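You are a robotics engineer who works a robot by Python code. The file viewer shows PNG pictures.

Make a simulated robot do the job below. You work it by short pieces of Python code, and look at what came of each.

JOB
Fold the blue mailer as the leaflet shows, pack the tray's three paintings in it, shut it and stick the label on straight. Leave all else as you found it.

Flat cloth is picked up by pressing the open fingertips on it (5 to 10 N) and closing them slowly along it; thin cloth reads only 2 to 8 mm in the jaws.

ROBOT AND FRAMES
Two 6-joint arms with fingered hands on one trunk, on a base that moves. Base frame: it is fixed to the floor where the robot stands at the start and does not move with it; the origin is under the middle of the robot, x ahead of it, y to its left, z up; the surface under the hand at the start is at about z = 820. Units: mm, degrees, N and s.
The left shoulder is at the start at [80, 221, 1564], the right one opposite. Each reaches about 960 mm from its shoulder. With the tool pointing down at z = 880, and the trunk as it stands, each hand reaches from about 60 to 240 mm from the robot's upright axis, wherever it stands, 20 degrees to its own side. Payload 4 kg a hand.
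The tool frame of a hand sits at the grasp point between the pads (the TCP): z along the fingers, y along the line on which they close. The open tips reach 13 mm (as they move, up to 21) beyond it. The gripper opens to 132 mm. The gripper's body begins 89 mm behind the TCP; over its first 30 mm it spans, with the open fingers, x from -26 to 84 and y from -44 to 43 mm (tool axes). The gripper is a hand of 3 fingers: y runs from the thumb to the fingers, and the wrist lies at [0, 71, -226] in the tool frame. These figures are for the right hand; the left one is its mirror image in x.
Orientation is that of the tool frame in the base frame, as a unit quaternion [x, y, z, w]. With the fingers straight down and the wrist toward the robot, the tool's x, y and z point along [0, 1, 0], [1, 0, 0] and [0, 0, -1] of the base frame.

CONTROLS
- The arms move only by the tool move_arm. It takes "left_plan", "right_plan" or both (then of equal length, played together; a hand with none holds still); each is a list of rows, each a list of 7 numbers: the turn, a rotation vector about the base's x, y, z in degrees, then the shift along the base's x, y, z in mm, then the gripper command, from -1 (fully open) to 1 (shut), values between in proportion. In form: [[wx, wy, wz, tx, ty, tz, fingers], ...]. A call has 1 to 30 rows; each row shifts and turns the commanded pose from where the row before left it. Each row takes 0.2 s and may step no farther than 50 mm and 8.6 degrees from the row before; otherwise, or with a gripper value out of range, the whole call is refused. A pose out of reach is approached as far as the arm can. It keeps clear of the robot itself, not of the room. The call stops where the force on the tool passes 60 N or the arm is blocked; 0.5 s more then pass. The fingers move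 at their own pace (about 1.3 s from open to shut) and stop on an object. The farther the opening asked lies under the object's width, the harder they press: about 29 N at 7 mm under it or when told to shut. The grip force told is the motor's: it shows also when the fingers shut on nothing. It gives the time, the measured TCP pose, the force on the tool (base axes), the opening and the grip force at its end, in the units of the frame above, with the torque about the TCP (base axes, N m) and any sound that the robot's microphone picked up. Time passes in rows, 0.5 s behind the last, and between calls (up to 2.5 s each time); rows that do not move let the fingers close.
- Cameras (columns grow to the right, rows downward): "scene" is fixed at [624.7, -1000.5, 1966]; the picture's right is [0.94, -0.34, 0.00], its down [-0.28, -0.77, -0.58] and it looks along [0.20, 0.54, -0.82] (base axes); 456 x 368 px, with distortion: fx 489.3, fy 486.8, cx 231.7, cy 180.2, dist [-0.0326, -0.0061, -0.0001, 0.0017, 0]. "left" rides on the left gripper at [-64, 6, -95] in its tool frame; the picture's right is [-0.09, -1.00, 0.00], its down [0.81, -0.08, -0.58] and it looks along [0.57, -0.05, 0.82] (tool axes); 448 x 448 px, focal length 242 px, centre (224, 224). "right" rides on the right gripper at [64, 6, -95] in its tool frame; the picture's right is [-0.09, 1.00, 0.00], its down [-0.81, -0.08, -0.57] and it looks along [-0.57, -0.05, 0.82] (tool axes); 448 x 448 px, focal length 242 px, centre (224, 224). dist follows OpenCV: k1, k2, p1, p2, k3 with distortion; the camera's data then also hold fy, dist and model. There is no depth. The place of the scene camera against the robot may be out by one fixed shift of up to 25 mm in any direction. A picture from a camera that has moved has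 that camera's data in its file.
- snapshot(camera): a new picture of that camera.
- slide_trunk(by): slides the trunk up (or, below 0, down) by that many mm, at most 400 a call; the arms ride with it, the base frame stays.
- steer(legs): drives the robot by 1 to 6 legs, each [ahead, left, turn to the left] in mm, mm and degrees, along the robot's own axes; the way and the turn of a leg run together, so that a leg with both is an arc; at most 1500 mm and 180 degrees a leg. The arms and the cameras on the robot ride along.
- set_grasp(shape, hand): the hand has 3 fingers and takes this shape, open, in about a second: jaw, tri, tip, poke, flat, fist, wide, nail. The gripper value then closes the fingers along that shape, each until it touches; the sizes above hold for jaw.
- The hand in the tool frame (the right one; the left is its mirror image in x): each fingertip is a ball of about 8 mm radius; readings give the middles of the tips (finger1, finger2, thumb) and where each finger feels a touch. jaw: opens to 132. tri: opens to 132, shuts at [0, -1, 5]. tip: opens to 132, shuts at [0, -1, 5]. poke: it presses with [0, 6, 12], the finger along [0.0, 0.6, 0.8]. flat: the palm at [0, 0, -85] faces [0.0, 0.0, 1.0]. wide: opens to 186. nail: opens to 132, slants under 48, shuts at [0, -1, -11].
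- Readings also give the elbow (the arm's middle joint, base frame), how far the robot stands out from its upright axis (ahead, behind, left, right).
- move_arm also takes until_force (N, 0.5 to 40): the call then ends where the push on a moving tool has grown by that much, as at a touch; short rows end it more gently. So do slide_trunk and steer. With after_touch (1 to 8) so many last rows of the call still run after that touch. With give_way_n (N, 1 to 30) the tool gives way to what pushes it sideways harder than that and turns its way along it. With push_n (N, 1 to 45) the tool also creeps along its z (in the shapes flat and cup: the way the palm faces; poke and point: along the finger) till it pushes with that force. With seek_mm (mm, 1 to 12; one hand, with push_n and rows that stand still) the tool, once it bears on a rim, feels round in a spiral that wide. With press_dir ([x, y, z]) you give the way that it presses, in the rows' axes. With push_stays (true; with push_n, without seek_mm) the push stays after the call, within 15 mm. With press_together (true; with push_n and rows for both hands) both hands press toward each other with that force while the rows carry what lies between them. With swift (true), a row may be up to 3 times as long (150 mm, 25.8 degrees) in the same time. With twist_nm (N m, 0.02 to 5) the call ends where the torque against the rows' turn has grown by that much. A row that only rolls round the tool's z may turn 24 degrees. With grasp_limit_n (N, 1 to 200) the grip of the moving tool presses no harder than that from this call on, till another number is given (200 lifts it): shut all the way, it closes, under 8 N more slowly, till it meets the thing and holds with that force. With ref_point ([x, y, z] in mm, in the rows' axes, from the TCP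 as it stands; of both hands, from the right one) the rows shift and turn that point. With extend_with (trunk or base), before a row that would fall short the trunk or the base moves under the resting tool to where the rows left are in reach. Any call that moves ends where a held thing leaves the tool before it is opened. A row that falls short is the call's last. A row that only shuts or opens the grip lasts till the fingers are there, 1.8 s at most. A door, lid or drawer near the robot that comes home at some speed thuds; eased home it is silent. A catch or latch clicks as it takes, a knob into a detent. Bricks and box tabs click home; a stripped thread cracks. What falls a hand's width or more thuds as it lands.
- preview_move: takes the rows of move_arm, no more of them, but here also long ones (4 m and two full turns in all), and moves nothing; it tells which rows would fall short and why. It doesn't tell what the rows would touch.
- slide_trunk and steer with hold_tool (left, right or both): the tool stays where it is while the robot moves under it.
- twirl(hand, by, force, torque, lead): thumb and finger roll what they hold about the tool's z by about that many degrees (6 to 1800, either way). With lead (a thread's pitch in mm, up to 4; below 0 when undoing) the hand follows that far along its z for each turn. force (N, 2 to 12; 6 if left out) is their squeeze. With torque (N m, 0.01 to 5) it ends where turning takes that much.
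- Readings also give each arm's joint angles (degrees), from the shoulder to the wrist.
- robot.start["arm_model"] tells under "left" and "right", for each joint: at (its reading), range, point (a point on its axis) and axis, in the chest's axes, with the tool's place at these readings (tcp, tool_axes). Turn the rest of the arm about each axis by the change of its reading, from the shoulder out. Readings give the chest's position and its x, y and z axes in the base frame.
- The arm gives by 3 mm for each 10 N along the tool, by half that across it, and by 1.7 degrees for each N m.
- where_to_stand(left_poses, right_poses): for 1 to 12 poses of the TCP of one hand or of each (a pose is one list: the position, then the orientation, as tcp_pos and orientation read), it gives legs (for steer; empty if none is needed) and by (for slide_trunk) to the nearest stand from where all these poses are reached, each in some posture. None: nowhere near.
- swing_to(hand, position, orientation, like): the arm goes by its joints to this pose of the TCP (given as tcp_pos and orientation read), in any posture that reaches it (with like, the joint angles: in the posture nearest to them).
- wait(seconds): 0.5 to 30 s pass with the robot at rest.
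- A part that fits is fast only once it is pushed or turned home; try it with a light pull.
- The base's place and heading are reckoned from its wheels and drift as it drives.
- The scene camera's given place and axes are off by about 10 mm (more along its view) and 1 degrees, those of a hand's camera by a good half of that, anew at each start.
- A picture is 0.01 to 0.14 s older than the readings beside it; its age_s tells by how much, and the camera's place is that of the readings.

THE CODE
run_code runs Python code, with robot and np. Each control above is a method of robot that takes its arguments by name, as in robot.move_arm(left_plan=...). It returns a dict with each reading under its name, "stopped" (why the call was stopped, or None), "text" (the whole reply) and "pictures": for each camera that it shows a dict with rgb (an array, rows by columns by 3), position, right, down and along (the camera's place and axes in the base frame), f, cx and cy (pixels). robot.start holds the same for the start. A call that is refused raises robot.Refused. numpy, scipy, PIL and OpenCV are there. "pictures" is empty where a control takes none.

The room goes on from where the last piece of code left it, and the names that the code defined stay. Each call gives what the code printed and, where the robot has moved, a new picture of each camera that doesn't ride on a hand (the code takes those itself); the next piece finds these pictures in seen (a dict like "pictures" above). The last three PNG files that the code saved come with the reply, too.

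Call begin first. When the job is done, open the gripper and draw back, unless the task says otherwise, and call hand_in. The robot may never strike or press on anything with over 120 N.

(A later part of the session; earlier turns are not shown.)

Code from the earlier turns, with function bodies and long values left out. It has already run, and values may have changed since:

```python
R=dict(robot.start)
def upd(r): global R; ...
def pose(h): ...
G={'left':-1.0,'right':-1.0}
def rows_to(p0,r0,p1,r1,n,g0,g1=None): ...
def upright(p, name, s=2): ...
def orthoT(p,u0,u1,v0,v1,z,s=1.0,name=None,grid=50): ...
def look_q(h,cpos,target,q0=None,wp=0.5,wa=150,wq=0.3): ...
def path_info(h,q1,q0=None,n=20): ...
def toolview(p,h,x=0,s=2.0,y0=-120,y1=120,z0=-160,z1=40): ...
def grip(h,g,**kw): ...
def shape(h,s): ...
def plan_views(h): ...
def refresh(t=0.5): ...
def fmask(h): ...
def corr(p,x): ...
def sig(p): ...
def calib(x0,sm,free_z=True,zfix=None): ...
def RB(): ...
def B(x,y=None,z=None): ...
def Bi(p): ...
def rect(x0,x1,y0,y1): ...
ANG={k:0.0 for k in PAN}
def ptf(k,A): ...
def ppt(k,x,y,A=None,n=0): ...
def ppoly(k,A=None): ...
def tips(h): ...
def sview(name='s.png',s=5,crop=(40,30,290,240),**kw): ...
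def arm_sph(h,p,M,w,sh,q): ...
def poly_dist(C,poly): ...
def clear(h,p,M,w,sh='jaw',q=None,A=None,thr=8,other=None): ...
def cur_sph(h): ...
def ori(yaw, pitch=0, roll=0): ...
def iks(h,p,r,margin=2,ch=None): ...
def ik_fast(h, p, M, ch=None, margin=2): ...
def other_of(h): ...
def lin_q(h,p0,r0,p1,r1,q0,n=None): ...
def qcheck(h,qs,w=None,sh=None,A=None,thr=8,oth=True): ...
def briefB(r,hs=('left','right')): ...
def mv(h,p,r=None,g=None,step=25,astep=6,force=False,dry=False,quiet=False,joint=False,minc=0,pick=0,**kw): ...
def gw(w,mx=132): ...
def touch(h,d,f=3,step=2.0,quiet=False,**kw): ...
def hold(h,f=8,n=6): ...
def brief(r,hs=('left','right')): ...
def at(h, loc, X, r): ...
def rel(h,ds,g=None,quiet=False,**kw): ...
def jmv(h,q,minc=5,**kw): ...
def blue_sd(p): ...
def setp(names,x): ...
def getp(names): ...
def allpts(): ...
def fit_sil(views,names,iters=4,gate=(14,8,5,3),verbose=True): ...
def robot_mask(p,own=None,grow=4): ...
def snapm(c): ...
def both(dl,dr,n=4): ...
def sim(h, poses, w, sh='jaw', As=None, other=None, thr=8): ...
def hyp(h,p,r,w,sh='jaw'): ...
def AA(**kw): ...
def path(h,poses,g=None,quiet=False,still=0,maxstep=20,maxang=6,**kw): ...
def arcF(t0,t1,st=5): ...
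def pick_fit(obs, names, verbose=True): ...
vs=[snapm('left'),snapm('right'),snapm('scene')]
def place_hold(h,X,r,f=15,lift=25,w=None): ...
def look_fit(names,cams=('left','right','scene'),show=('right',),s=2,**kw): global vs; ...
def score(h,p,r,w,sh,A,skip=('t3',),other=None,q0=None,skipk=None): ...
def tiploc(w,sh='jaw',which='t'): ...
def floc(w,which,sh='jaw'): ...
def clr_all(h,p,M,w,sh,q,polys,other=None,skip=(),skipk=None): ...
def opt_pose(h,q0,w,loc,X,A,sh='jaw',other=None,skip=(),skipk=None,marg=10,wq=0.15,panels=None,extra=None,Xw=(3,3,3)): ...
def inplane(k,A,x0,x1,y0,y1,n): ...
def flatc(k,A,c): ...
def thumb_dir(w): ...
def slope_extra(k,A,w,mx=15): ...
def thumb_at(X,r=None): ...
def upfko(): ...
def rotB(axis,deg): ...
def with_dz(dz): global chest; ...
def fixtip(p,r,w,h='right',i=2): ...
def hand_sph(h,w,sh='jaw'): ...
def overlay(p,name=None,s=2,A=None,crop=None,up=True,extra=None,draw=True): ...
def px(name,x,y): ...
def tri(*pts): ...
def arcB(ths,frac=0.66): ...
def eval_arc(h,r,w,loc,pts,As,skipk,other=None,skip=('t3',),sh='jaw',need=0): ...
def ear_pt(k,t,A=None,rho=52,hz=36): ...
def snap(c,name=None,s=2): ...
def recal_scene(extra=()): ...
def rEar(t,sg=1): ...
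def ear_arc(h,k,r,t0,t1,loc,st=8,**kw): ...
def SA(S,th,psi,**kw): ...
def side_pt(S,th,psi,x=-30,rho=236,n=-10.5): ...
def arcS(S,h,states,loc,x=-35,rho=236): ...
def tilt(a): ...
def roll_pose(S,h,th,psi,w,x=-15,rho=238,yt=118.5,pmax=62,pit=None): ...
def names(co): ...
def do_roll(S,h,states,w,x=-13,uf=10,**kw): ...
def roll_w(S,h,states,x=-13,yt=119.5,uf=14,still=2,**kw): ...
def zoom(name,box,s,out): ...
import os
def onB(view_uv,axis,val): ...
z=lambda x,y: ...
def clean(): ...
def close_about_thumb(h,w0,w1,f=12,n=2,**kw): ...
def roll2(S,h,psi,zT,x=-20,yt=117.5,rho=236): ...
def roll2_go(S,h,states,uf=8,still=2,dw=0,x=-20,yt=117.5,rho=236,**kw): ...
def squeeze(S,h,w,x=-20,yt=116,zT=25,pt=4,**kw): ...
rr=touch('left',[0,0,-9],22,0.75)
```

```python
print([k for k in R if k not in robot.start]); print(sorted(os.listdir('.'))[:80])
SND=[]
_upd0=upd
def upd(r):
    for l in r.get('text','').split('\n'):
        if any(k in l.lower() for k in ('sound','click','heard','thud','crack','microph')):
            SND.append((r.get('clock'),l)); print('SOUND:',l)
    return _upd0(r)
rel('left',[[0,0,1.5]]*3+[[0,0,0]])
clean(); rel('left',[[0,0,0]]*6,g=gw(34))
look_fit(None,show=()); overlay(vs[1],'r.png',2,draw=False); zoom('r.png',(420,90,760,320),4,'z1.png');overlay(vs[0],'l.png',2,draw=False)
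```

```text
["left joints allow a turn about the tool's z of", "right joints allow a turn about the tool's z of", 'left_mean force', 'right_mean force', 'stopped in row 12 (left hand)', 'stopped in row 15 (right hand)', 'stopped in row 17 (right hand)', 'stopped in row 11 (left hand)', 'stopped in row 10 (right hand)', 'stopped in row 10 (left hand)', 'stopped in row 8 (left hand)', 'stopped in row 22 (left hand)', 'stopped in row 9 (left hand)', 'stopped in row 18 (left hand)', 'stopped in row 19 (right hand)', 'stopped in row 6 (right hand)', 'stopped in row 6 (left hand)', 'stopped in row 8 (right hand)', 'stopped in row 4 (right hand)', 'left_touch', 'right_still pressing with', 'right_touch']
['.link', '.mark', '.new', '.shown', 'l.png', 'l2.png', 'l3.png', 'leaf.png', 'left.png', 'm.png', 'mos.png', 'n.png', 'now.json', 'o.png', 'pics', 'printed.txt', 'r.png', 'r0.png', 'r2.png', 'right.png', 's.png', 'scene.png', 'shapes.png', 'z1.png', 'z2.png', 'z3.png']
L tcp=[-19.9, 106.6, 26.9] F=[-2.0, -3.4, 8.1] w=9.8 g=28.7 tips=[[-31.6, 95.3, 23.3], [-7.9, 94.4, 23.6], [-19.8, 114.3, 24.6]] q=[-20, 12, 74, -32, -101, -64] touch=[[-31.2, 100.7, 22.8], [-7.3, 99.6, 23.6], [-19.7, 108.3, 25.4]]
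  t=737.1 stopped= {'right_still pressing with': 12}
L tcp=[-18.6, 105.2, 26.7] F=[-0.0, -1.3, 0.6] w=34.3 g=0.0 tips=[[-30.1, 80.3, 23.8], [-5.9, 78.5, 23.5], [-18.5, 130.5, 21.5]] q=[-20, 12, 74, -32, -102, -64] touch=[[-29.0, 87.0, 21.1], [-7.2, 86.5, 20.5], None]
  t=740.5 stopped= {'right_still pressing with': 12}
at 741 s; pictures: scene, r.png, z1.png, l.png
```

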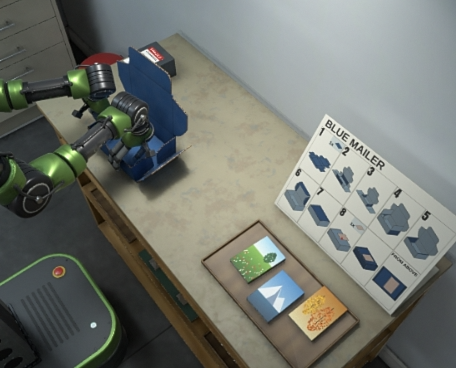

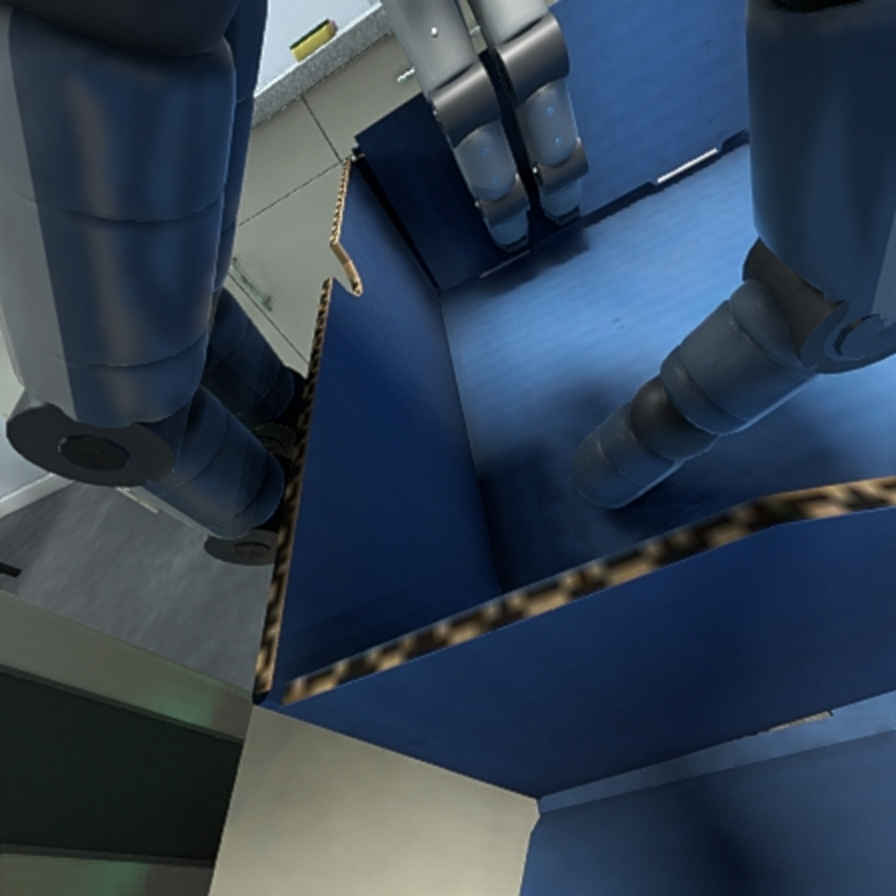

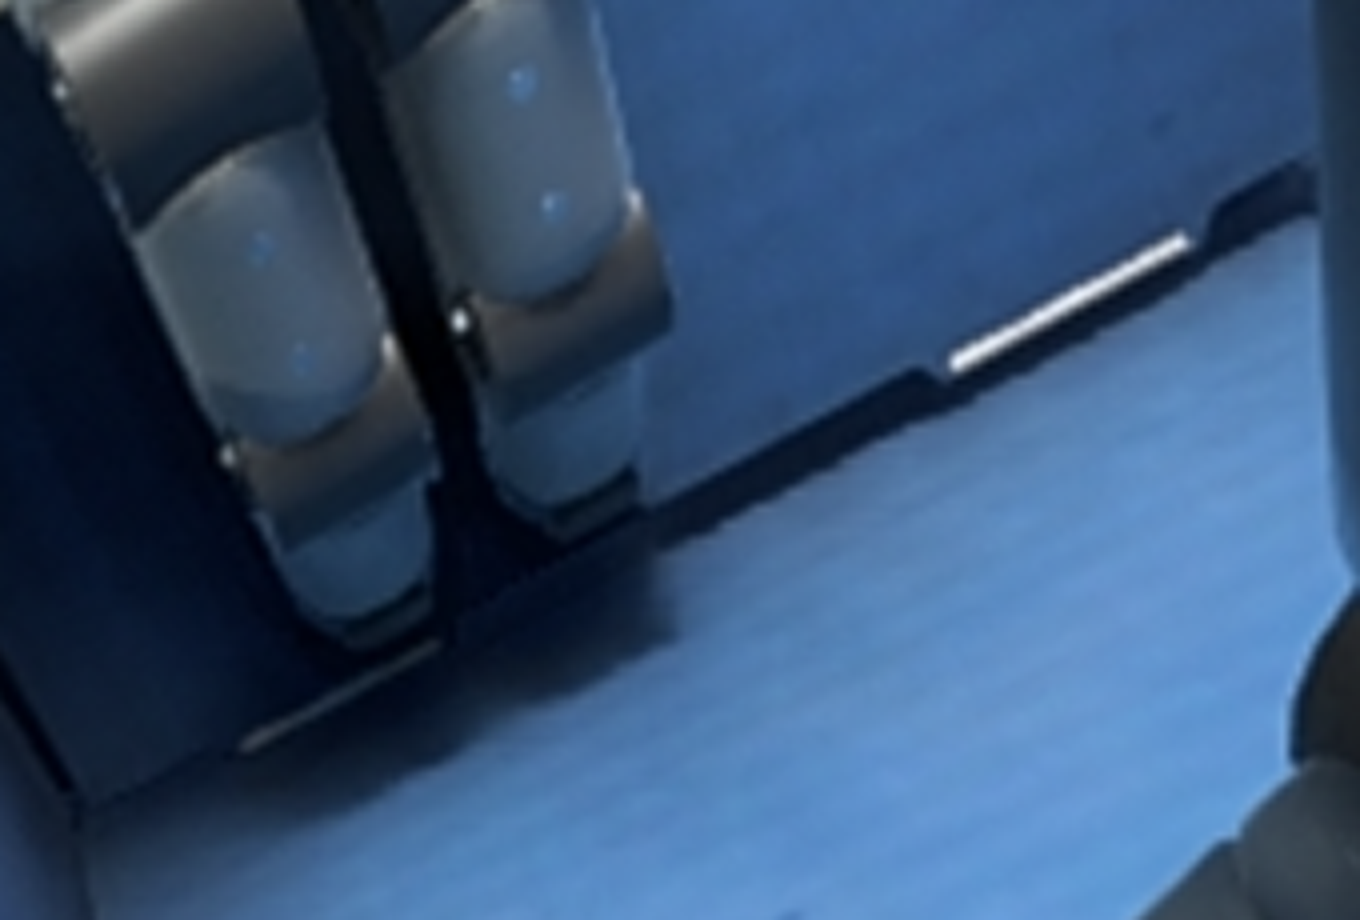

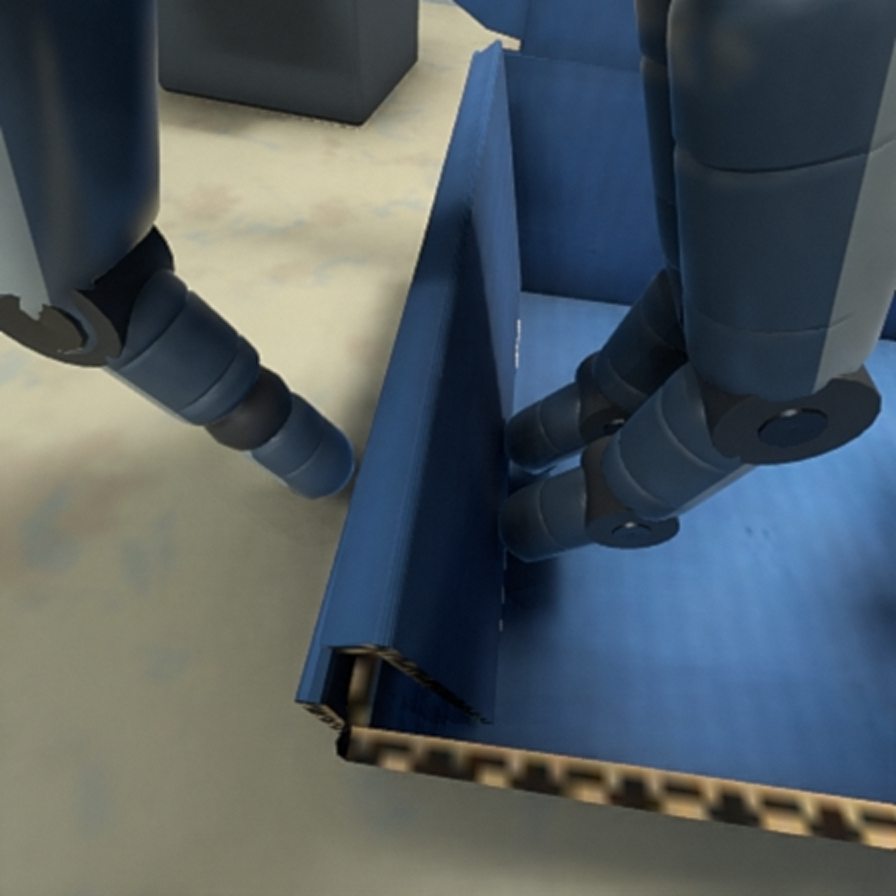

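View /workdir/runs/start0/leaf.png

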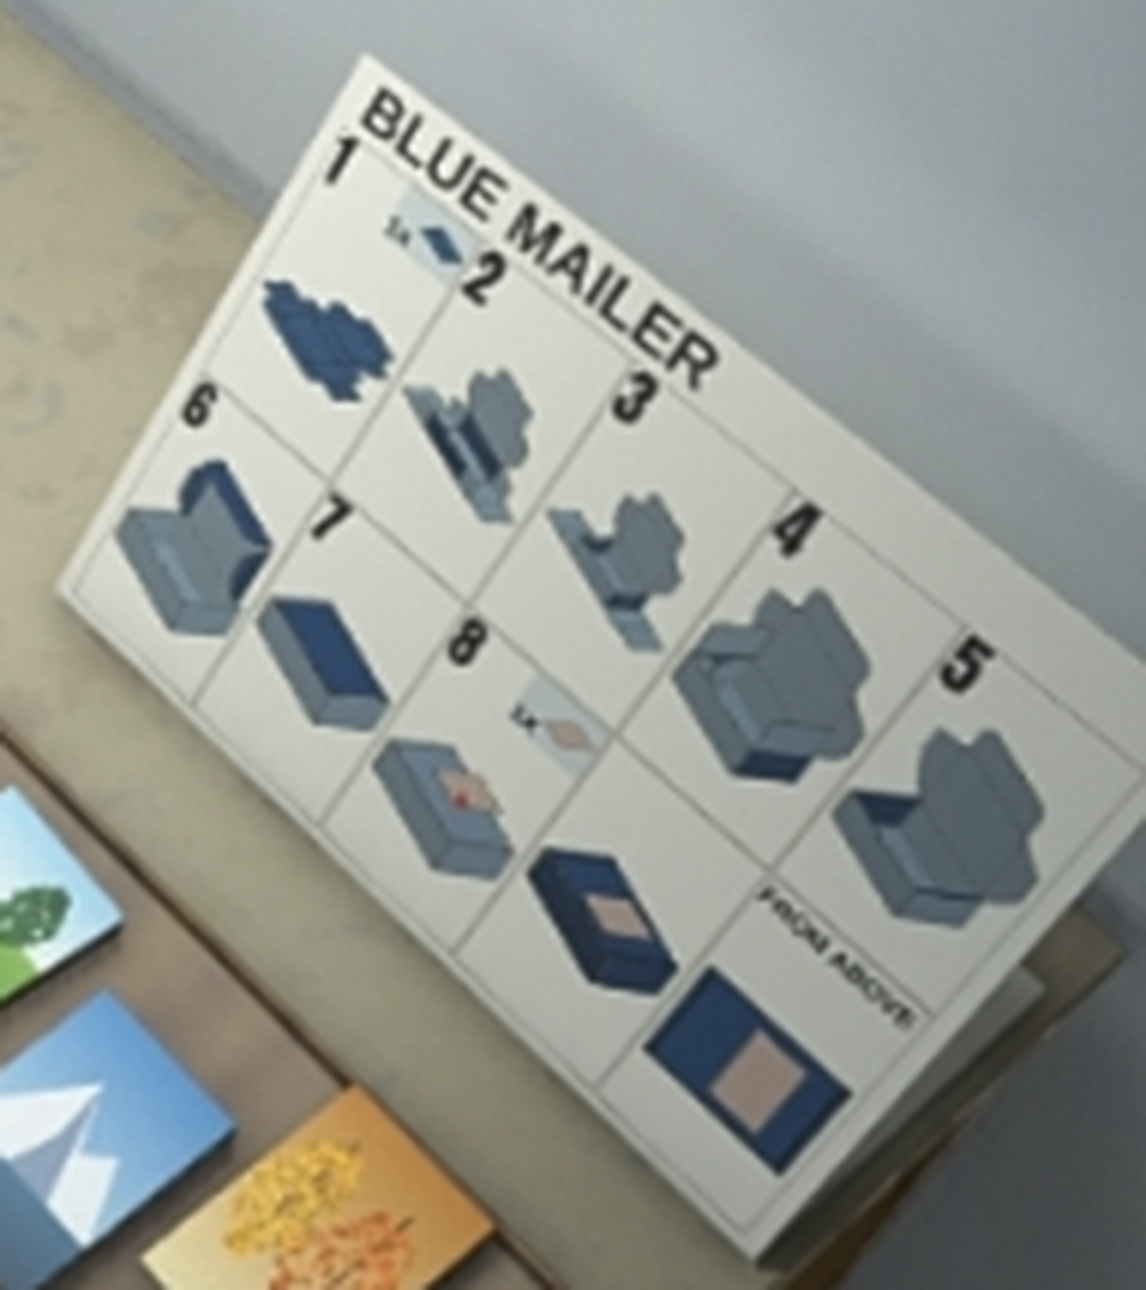

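View /workdir/runs/start0/mos.png

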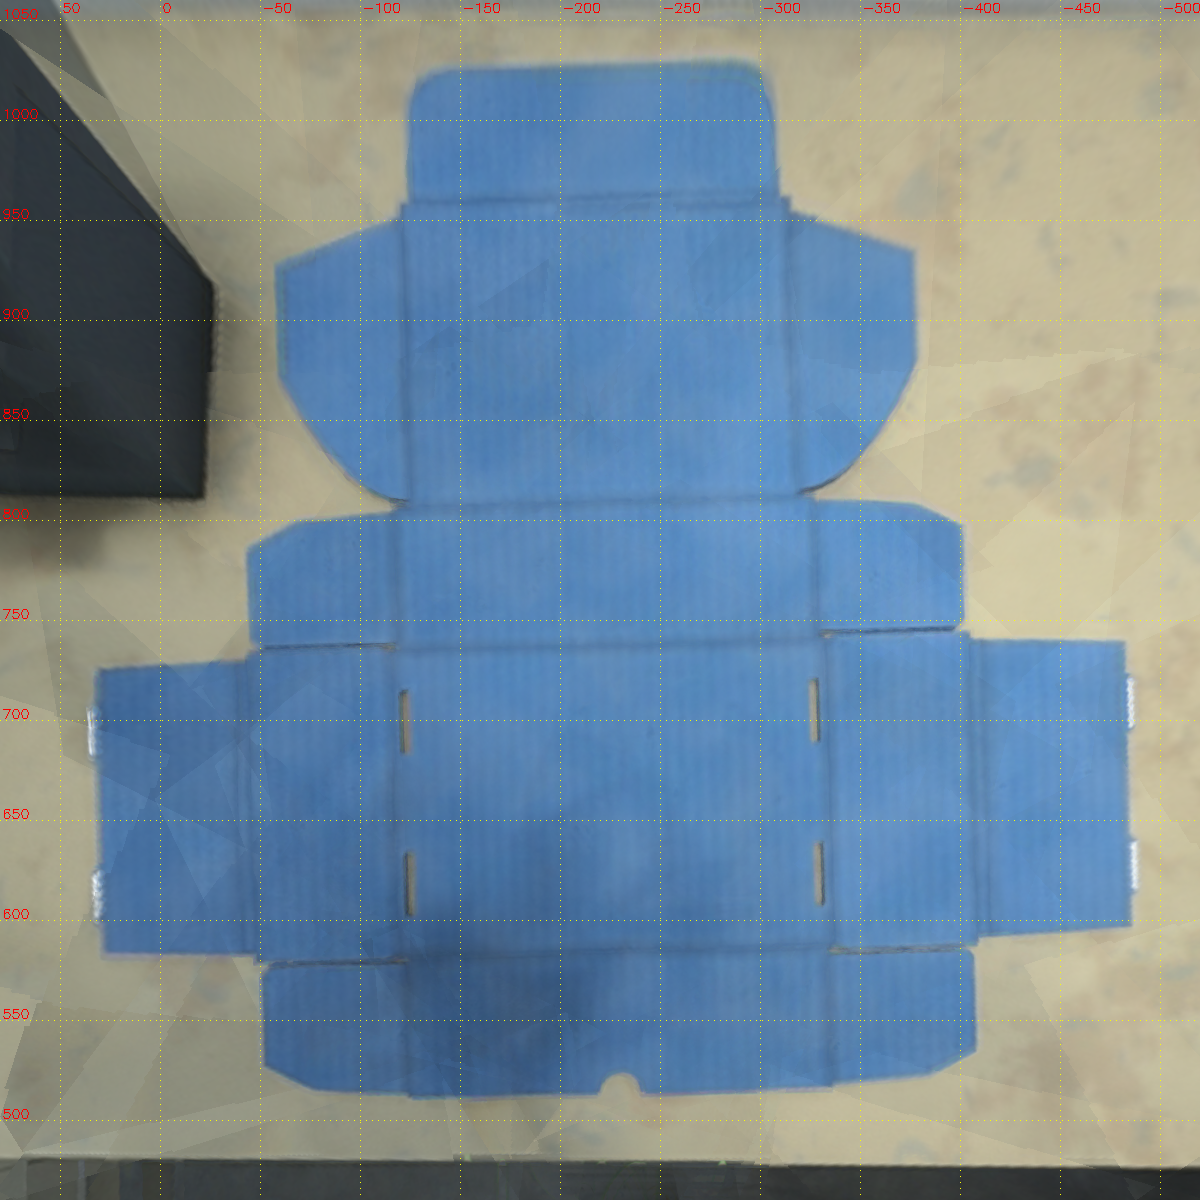

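```python
squeeze('L','left',20,x=-12,yt=122,zT=33,pt=14,quiet=True)
squeeze('L','left',11,x=-12,yt=116.5,zT=33,pt=14)
grip('left',1.0); clean()
p,r=pose('left'); r1=ori(-90,5)
rows=rows_to(p,r,p,r1,9,1.0)
rr=upd(robot.move_arm(left_plan=[[0,0,0,0,0,0,1.0]]*5+rows+[[0,0,0,0,0,0,1.0]]*3,push_n=24,press_dir=[0,0,-1])); brief(rr,['left'])
look_fit(None,show=()); overlay(vs[1],'r.png',2,draw=False); zoom('r.png',(420,90,760,320),4,'z1.png');overlay(vs[0],'l.png',2,draw=False)
```

```text
L tcp=[-12.8, 106.6, 37.2] F=[-1.0, -3.0, -1.0] w=9.4 g=2.1 tips=[[-25.3, 92.6, 33.9], [-0.9, 92.7, 35.9], [-12.9, 116.2, 31.6]] q=[-15, 9, 80, -24, -98, -70] touch=[[-23.7, 100.0, 34.2], [-1.1, 98.9, 34.6], [-12.8, 108.4, 31.1]]
  t=745.1 stopped= {'right_still pressing with': 12}
L tcp=[-12.1, 106.4, 33.2] F=[-5.6, -0.6, 23.8] w=13.1 g=29.2 tips=[[-24.6, 95.5, 30.8], [-0.5, 95.1, 30.5], [-12.6, 114.2, 32.1]] q=[-19, 12, 74, -31, -101, -66] touch=[[-22.8, 100.9, 30.1], [-0.1, 98.5, 30.6], [-12.3, 108.4, 32.1]]
  t=749.6 stopped= {'right_still pressing with': 12}
at 750 s; pictures: scene, r.png, z1.png, l.png
```

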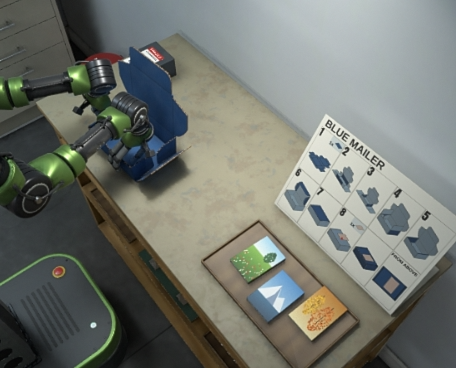

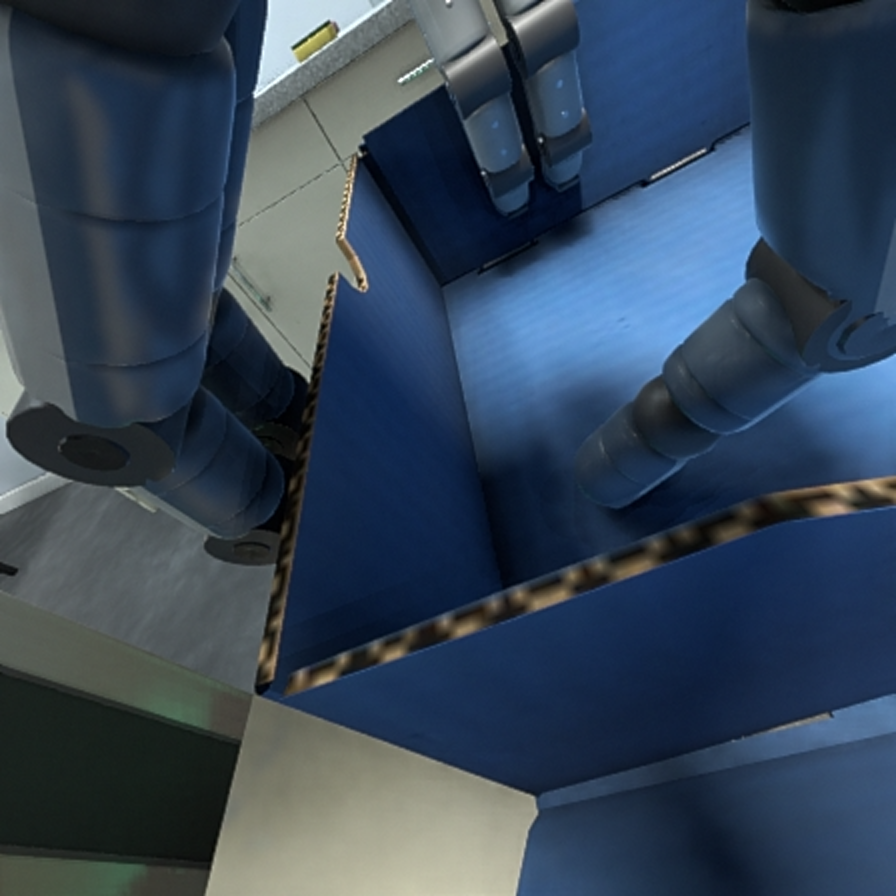

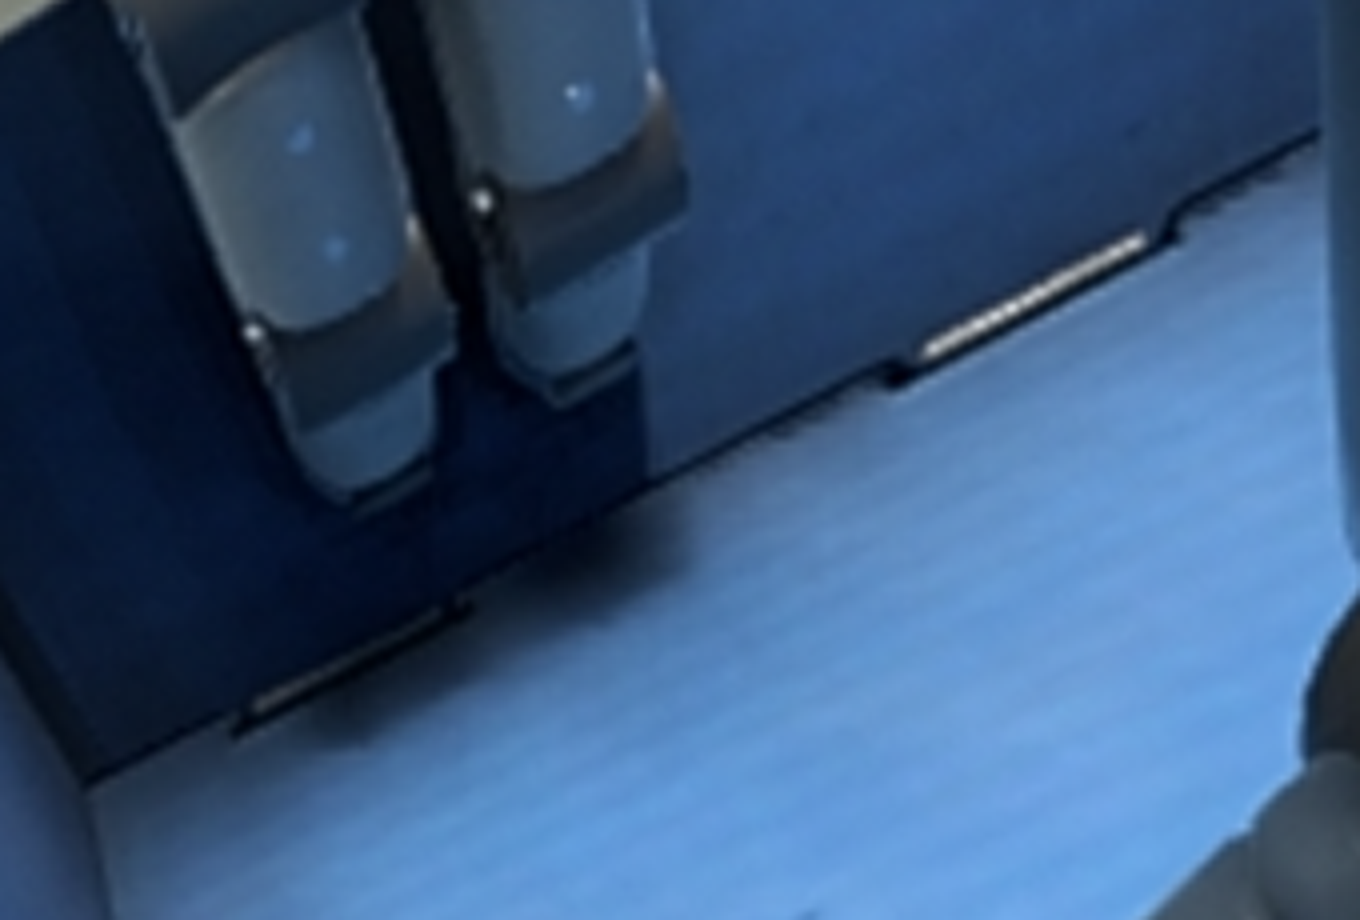

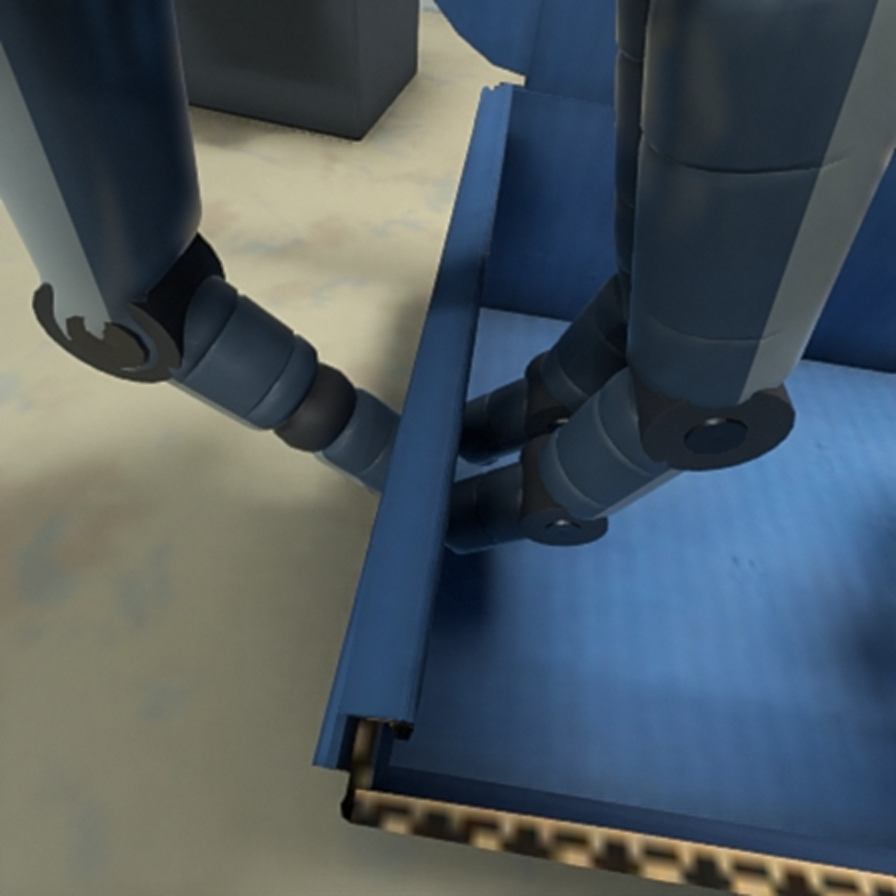

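```python
clean()
rr=upd(robot.move_arm(left_plan=[[0,0,0,0,0,0,1.0]]*6,push_n=3,press_dir=[0,0,-1])); brief(rr,['left'])
clean(); rel('left',[[0,0,0]]*6,g=gw(20))
look_fit(None,show=()); overlay(vs[1],'r.png',2,draw=False); zoom('r.png',(420,90,760,320),4,'z1.png');overlay(vs[0],'l.png',2,draw=False)
```

```text
L tcp=[-11.8, 106.7, 35.0] F=[-3.3, -1.8, 8.3] w=12.4 g=29.0 tips=[[-24.2, 95.7, 32.6], [-0.1, 95.3, 32.2], [-12.1, 114.5, 32.4]] q=[-19, 12, 75, -32, -102, -66] touch=[[-22.8, 100.4, 32.0], [-0.1, 99.4, 31.9], [-11.1, 109.0, 33.7]]
  t=751.1 stopped= {'right_still pressing with': 12}
L tcp=[-11.9, 106.5, 35.3] F=[-0.3, -1.2, 0.2] w=19.4 g=0.1 tips=[[-23.8, 90.7, 31.8], [0.0, 90.4, 32.5], [-11.9, 119.0, 33.5]] q=[-19, 12, 75, -32, -102, -66] touch=[[-22.5, 98.1, 31.9], [0.2, 96.7, 31.7], None]
  t=754.4 stopped= {'right_still pressing with': 12}
at 754 s; pictures: scene, r.png, z1.png, l.png
```

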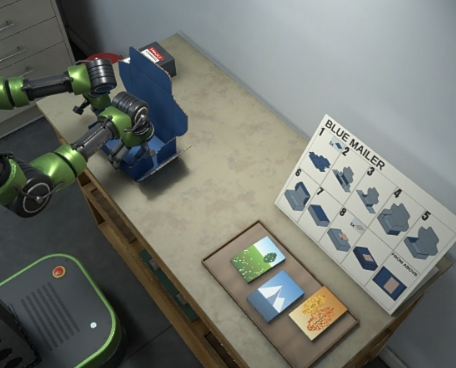

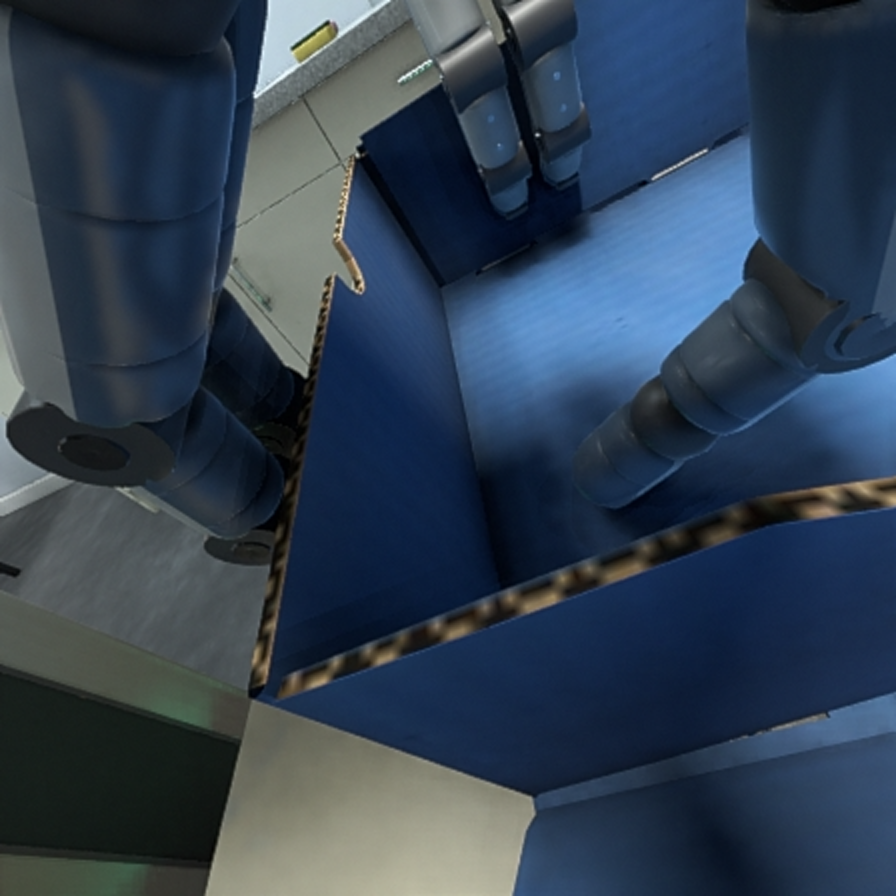

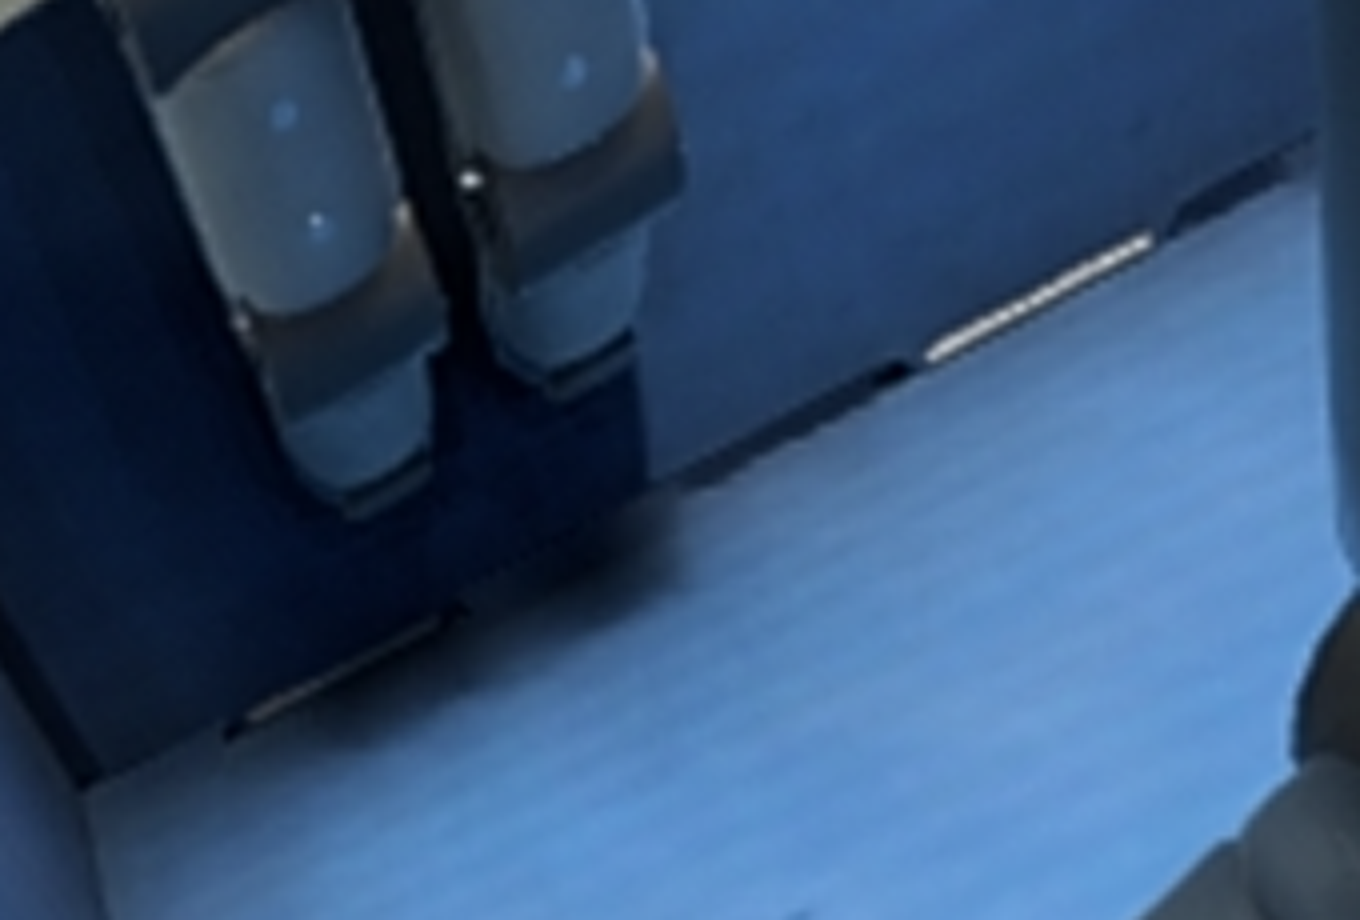

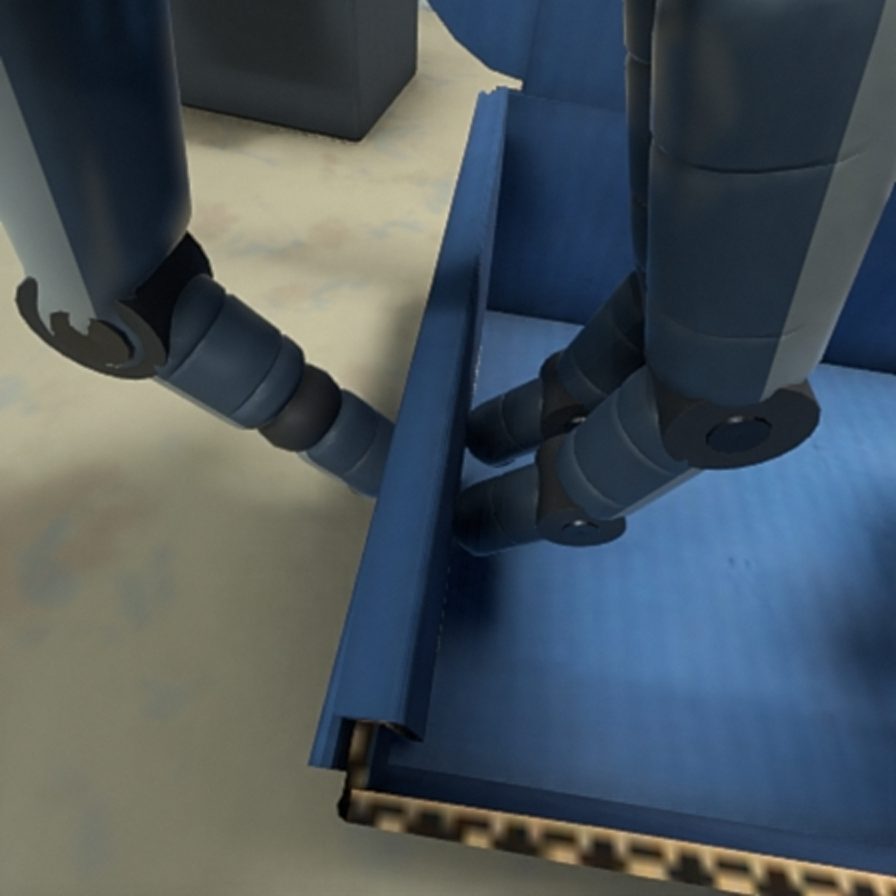

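```python
pick_fit([(*px('r.png',533,796),'base',(-77,-106)),(*px('r.png',258,692),'front',(-147,-106)),(*px('r.png',353,157),'front',(-147,106)),(*px('l.png',350,805),'front',(-147,106)),(*px('l.png',860,872),'front',(-147,106),(-147,-106)),
 (*px('l.png',322,767),'sideL',(-77,180)),(*px('l.png',483,93),'sideL',(77,180)),(*px('l.png',860,367),'base',(77,100),(77,-100)),(*px('l.png',520,317),'base',(77,100),(77,-100)),(*px('l.png',560,102),'back',(148,100),(148,-100))],['u','v','a','front','back','sideL'])
ANG.update(brL=85,inL=90)
brief(R)
for xl,pl_ in ((-3,25),(-3,32),(0,20)):
    rl=ori(-90,pl_); pl=at('left',floc(16,'f'),(xl,91,36),rl); print('L thumb',Bi(pl+rl.apply(tiploc(16))).round(1),end=' '); sim('left',[(pl,rl)],16,thr=10)
    oth=hyp('left',pl,rl,16)
    for xr,yw,pr in ((-52,90,45),(-52,80,45),(-52,70,45),(-52,80,55)):
        rr_=ori(yw,pr); p_=at('right',floc(20,'f'),(xr,104,82.5),rr_); print('   R',xr,yw,pr,end=' '); sim('right',[(p_,rr_)],20,other=oth,thr=10)
```

```text
{'u': 627.3, 'v': -211.7, 'a': 5.9, 'front': 88.1, 'back': 86.1, 'sideL': 90.1} [ 1.4 -1.1  0.4 -0.7  3.7 -1.7  1.1  1.8 -0.5 -1.8  0.2  5.4 -0.1  0.8
  0.4  0. ]
L tcp=[-15.9, 106.4, 35.3] F=[-0.3, -1.2, 0.2] w=19.4 g=0.1 tips=[[-27.5, 90.5, 31.8], [-3.7, 90.5, 32.5], [-16.1, 119.0, 33.5]] q=[-19, 12, 75, -32, -102, -66] touch=[[-26.3, 97.8, 31.9], [-3.6, 96.9, 31.7], None]
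R tcp=[-66.9, -49.7, 31.1] F=[-0.1, 1.0, 12.8] w=44.5 g=0.0 tips=[[-97.3, -59.8, 38.5], [-94.5, -36.0, 41.5], [-40.0, -49.7, 14.3]] q=[-18, 11, 75, 5, -70, -161] touch=[None, None, [-42.5, -52.5, 2.6]]
  t=754.4 stopped= {'right_still pressing with': 12}
L thumb [ -3.  117.8  24.6] 0 [ -3. 106.  34.] [ -8   9  79 -14 -92 -75] {'feL': (3.5, 'f3'), 'beL': (5.2, 't3'), 'sideL': (0.1, 't3'), 'inL': (-1.2, 'f3'), 'wingL': (3.1, 'cam')}
   R -52 90 45 0 [-52.  89.  74.] [-28  12  78   5 -88 -69] {'front': (9.3, 'f3'), 'feL': (2.8, 'f3'), 'sideL': (0.7, 'f3'), 'brL': (-0.7, 'f3'), 'inL': (-0.7, 'f3'), 'other': (6, 'f2', 'f1')}
   R -52 80 45 0 [-55.  89.  74.] [-29   9  82   4 -88 -57] {'front': (2.6, 't1'), 'feL': (2.7, 'f3'), 'sideL': (-0.0, 'f3'), 'brL': (-0.8, 'f3'), 'inL': (-0.8, 'f3'), 'other': (7, 'f2', 'f1')}
   R -52 70 45 0 [-57.  90.  74.] [-31   6  85   4 -88 -46] {'front': (-10.6, 't1'), 'feL': (3.0, 'f3'), 'sideL': (-0.3, 'f3'), 'brL': (-0.4, 'f3'), 'inL': (-0.4, 'f3'), 'other': (7, 'f2', 'f1')}
   R -52 80 55 0 [-54.  91.  71.] [-25   7  81  13 -80 -63] {'front': (1.4, 't1'), 'feL': (2.7, 'f3'), 'sideL': (-0.0, 'f3'), 'brL': (-0.8, 'f3'), 'inL': (-0.8, 'f3'), 'other': (7, 'f2', 'f1')}
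L thumb [ -3.  116.2  21.4] 0 [ -3. 106.  32.] [ -5   8  79  -8 -89 -78] {'feL': (3.5, 'f3'), 'beL': (3.9, 't3'), 'sideL': (-1.5, 't3'), 'brL': (6.2, 'f2'), 'inL': (-1.2, 'f3'), 'wingL': (3.4, 'cam')}
   R -52 90 45 0 [-52.  89.  74.] [-28  12  78   5 -88 -69] {'front': (9.3, 'f3'), 'feL': (2.8, 'f3'), 'sideL': (0.7, 'f3'), 'brL': (-0.7, 'f3'), 'inL': (-0.7, 'f3'), 'other': (6, 'f2', 'f1')}
   R -52 80 45 0 [-55.  89.  74.] [-29   9  82   4 -88 -57] {'front': (2.6, 't1'), 'feL': (2.7, 'f3'), 'sideL': (-0.0, 'f3'), 'brL': (-0.8, 'f3'), 'inL': (-0.8, 'f3'), 'other': (6, 'f2', 'f1')}
   R -52 70 45 0 [-57.  90.  74.] [-31   6  85   4 -88 -46] {'front': (-10.6, 't1'), 'feL': (3.0, 'f3'), 'sideL': (-0.3, 'f3'), 'brL': (-0.4, 'f3'), 'inL': (-0.4, 'f3'), 'other': (6, 'f2', 'f1')}
   R -52 80 55 0 [-54.  91.  71.] [-25   7  81  13 -80 -63] {'front': (1.4, 't1'), 'feL': (2.7, 'f3'), 'sideL': (-0.0, 'f3'), 'brL': (-0.8, 'f3'), 'inL': (-0.8, 'f3'), 'other': (7, 'f2', 'f1')}
L thumb [  0.  118.7  27. ] 0 [  0. 106.  35.] [-11  11  78 -19 -94 -73] {'feL': (3.4, 'f3'), 'beL': (4.2, 't3'), 'sideL': (1.0, 't3'), 'inL': (-1.2, 'f3'), 'wingL': (0.4, 'cam')}
   R -52 90 45 0 [-52.  89.  74.] [-28  12  78   5 -88 -69] {'front': (9.3, 'f3'), 'feL': (2.8, 'f3'), 'sideL': (0.7, 'f3'), 'brL': (-0.7, 'f3'), 'inL': (-0.7, 'f3'), 'other': (9, 'f2', 'f1')}
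   R -52 80 45 0 [-55.  89.  74.] [-29   9  82   4 -88 -57] {'front': (2.6, 't1'), 'feL': (2.7, 'f3'), 'sideL': (-0.0, 'f3'), 'brL': (-0.8, 'f3'), 'inL': (-0.8, 'f3'), 'other': (9, 'f2', 'cam')}
   R -52 70 45 0 [-57.  90.  74.] [-31   6  85   4 -88 -46] {'front': (-10.6, 't1'), 'feL': (3.0, 'f3'), 'sideL': (-0.3, 'f3'), 'brL': (-0.4, 'f3'), 'inL': (-0.4, 'f3'), 'other': (7, 'f2', 'cam')}
   R -52 80 55 0 [-54.  91.  71.] [-25   7  81  13 -80 -63] {'front': (1.4, 't1'), 'feL': (2.7, 'f3'), 'sideL': (-0.0, 'f3'), 'brL': (-0.8, 'f3'), 'inL': (-0.8, 'f3'), 'other': (11, 'f2', 'f1')}
at 754 s; pictures: none, as the robot has not moved
```

```python
clean()
rl=ori(-90,25); pl=at('left',floc(18,'f'),(-5,90,36),rl)
path('left',[(pl,rl)],g=gw(18),maxstep=4,maxang=3,until_force=8)
# right: relieve, open a little, leave upward
p,r=pose('right'); path('right',[(p+[0,0,6]+RB().apply([-6,0,0]),r)],g=gw(54),maxstep=3,quiet=True)
p,r=pose('right'); path('right',[(p+[0,0,75]+RB().apply([-12,0,0]),r)],maxstep=15,until_force=6)
rr_=ori(90,47)
mv('right',B(-50,-30,125),ori(135,25),minc=5)
grip('right',gw(20))
mv('right',B(-53,20,115),rr_,minc=5)
look_fit(None,show=('left','right','scene'))
```

```text
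L tcp=[-4.3, 105.6, 31.6] F=[-1.3, -2.2, -0.2] w=18.1 g=0.1 tips=[[-16.1, 88.4, 34.1], [7.9, 88.3, 34.6], [-5.0, 120.7, 20.2]] q=[-9, 9, 79, -15, -92, -74] touch=[None, [8.4, 94.2, 33.6], None]
  t=756.4 stopped= {'right_still pressing with': 12}
R tcp=[-88.4, -50.5, 108.1] F=[0.1, -0.4, 0.9] w=54.8 g=0.0 tips=[[-124.1, -60.3, 117.7], [-120.4, -36.5, 121.8], [-56.8, -50.3, 87.1]] q=[-19, 8, 93, 5, -84, -160]
  t=761.2 stopped= 
R tcp=[-49.4, -30.8, 123.0] F=[-0.1, -0.3, 0.6] w=54.8 g=0.1 tips=[[-82.4, -14.8, 134.1], [-64.5, 1.8, 133.9], [-26.8, -53.2, 102.4]] q=[-23, 14, 88, -13, -94, -120]
  t=763.1 stopped= 
R tcp=[-52.7, 19.6, 116.7] F=[-0.6, -0.5, -0.8] w=20.1 g=0.1 tips=[[-64.4, 34.4, 125.4], [-40.5, 35.8, 126.2], [-52.5, 9.4, 99.7]] q=[-19, 8, 90, 6, -96, -77]
  t=767.1 stopped=
at 767 s; pictures: scene, l.png, r.png, s.png
```

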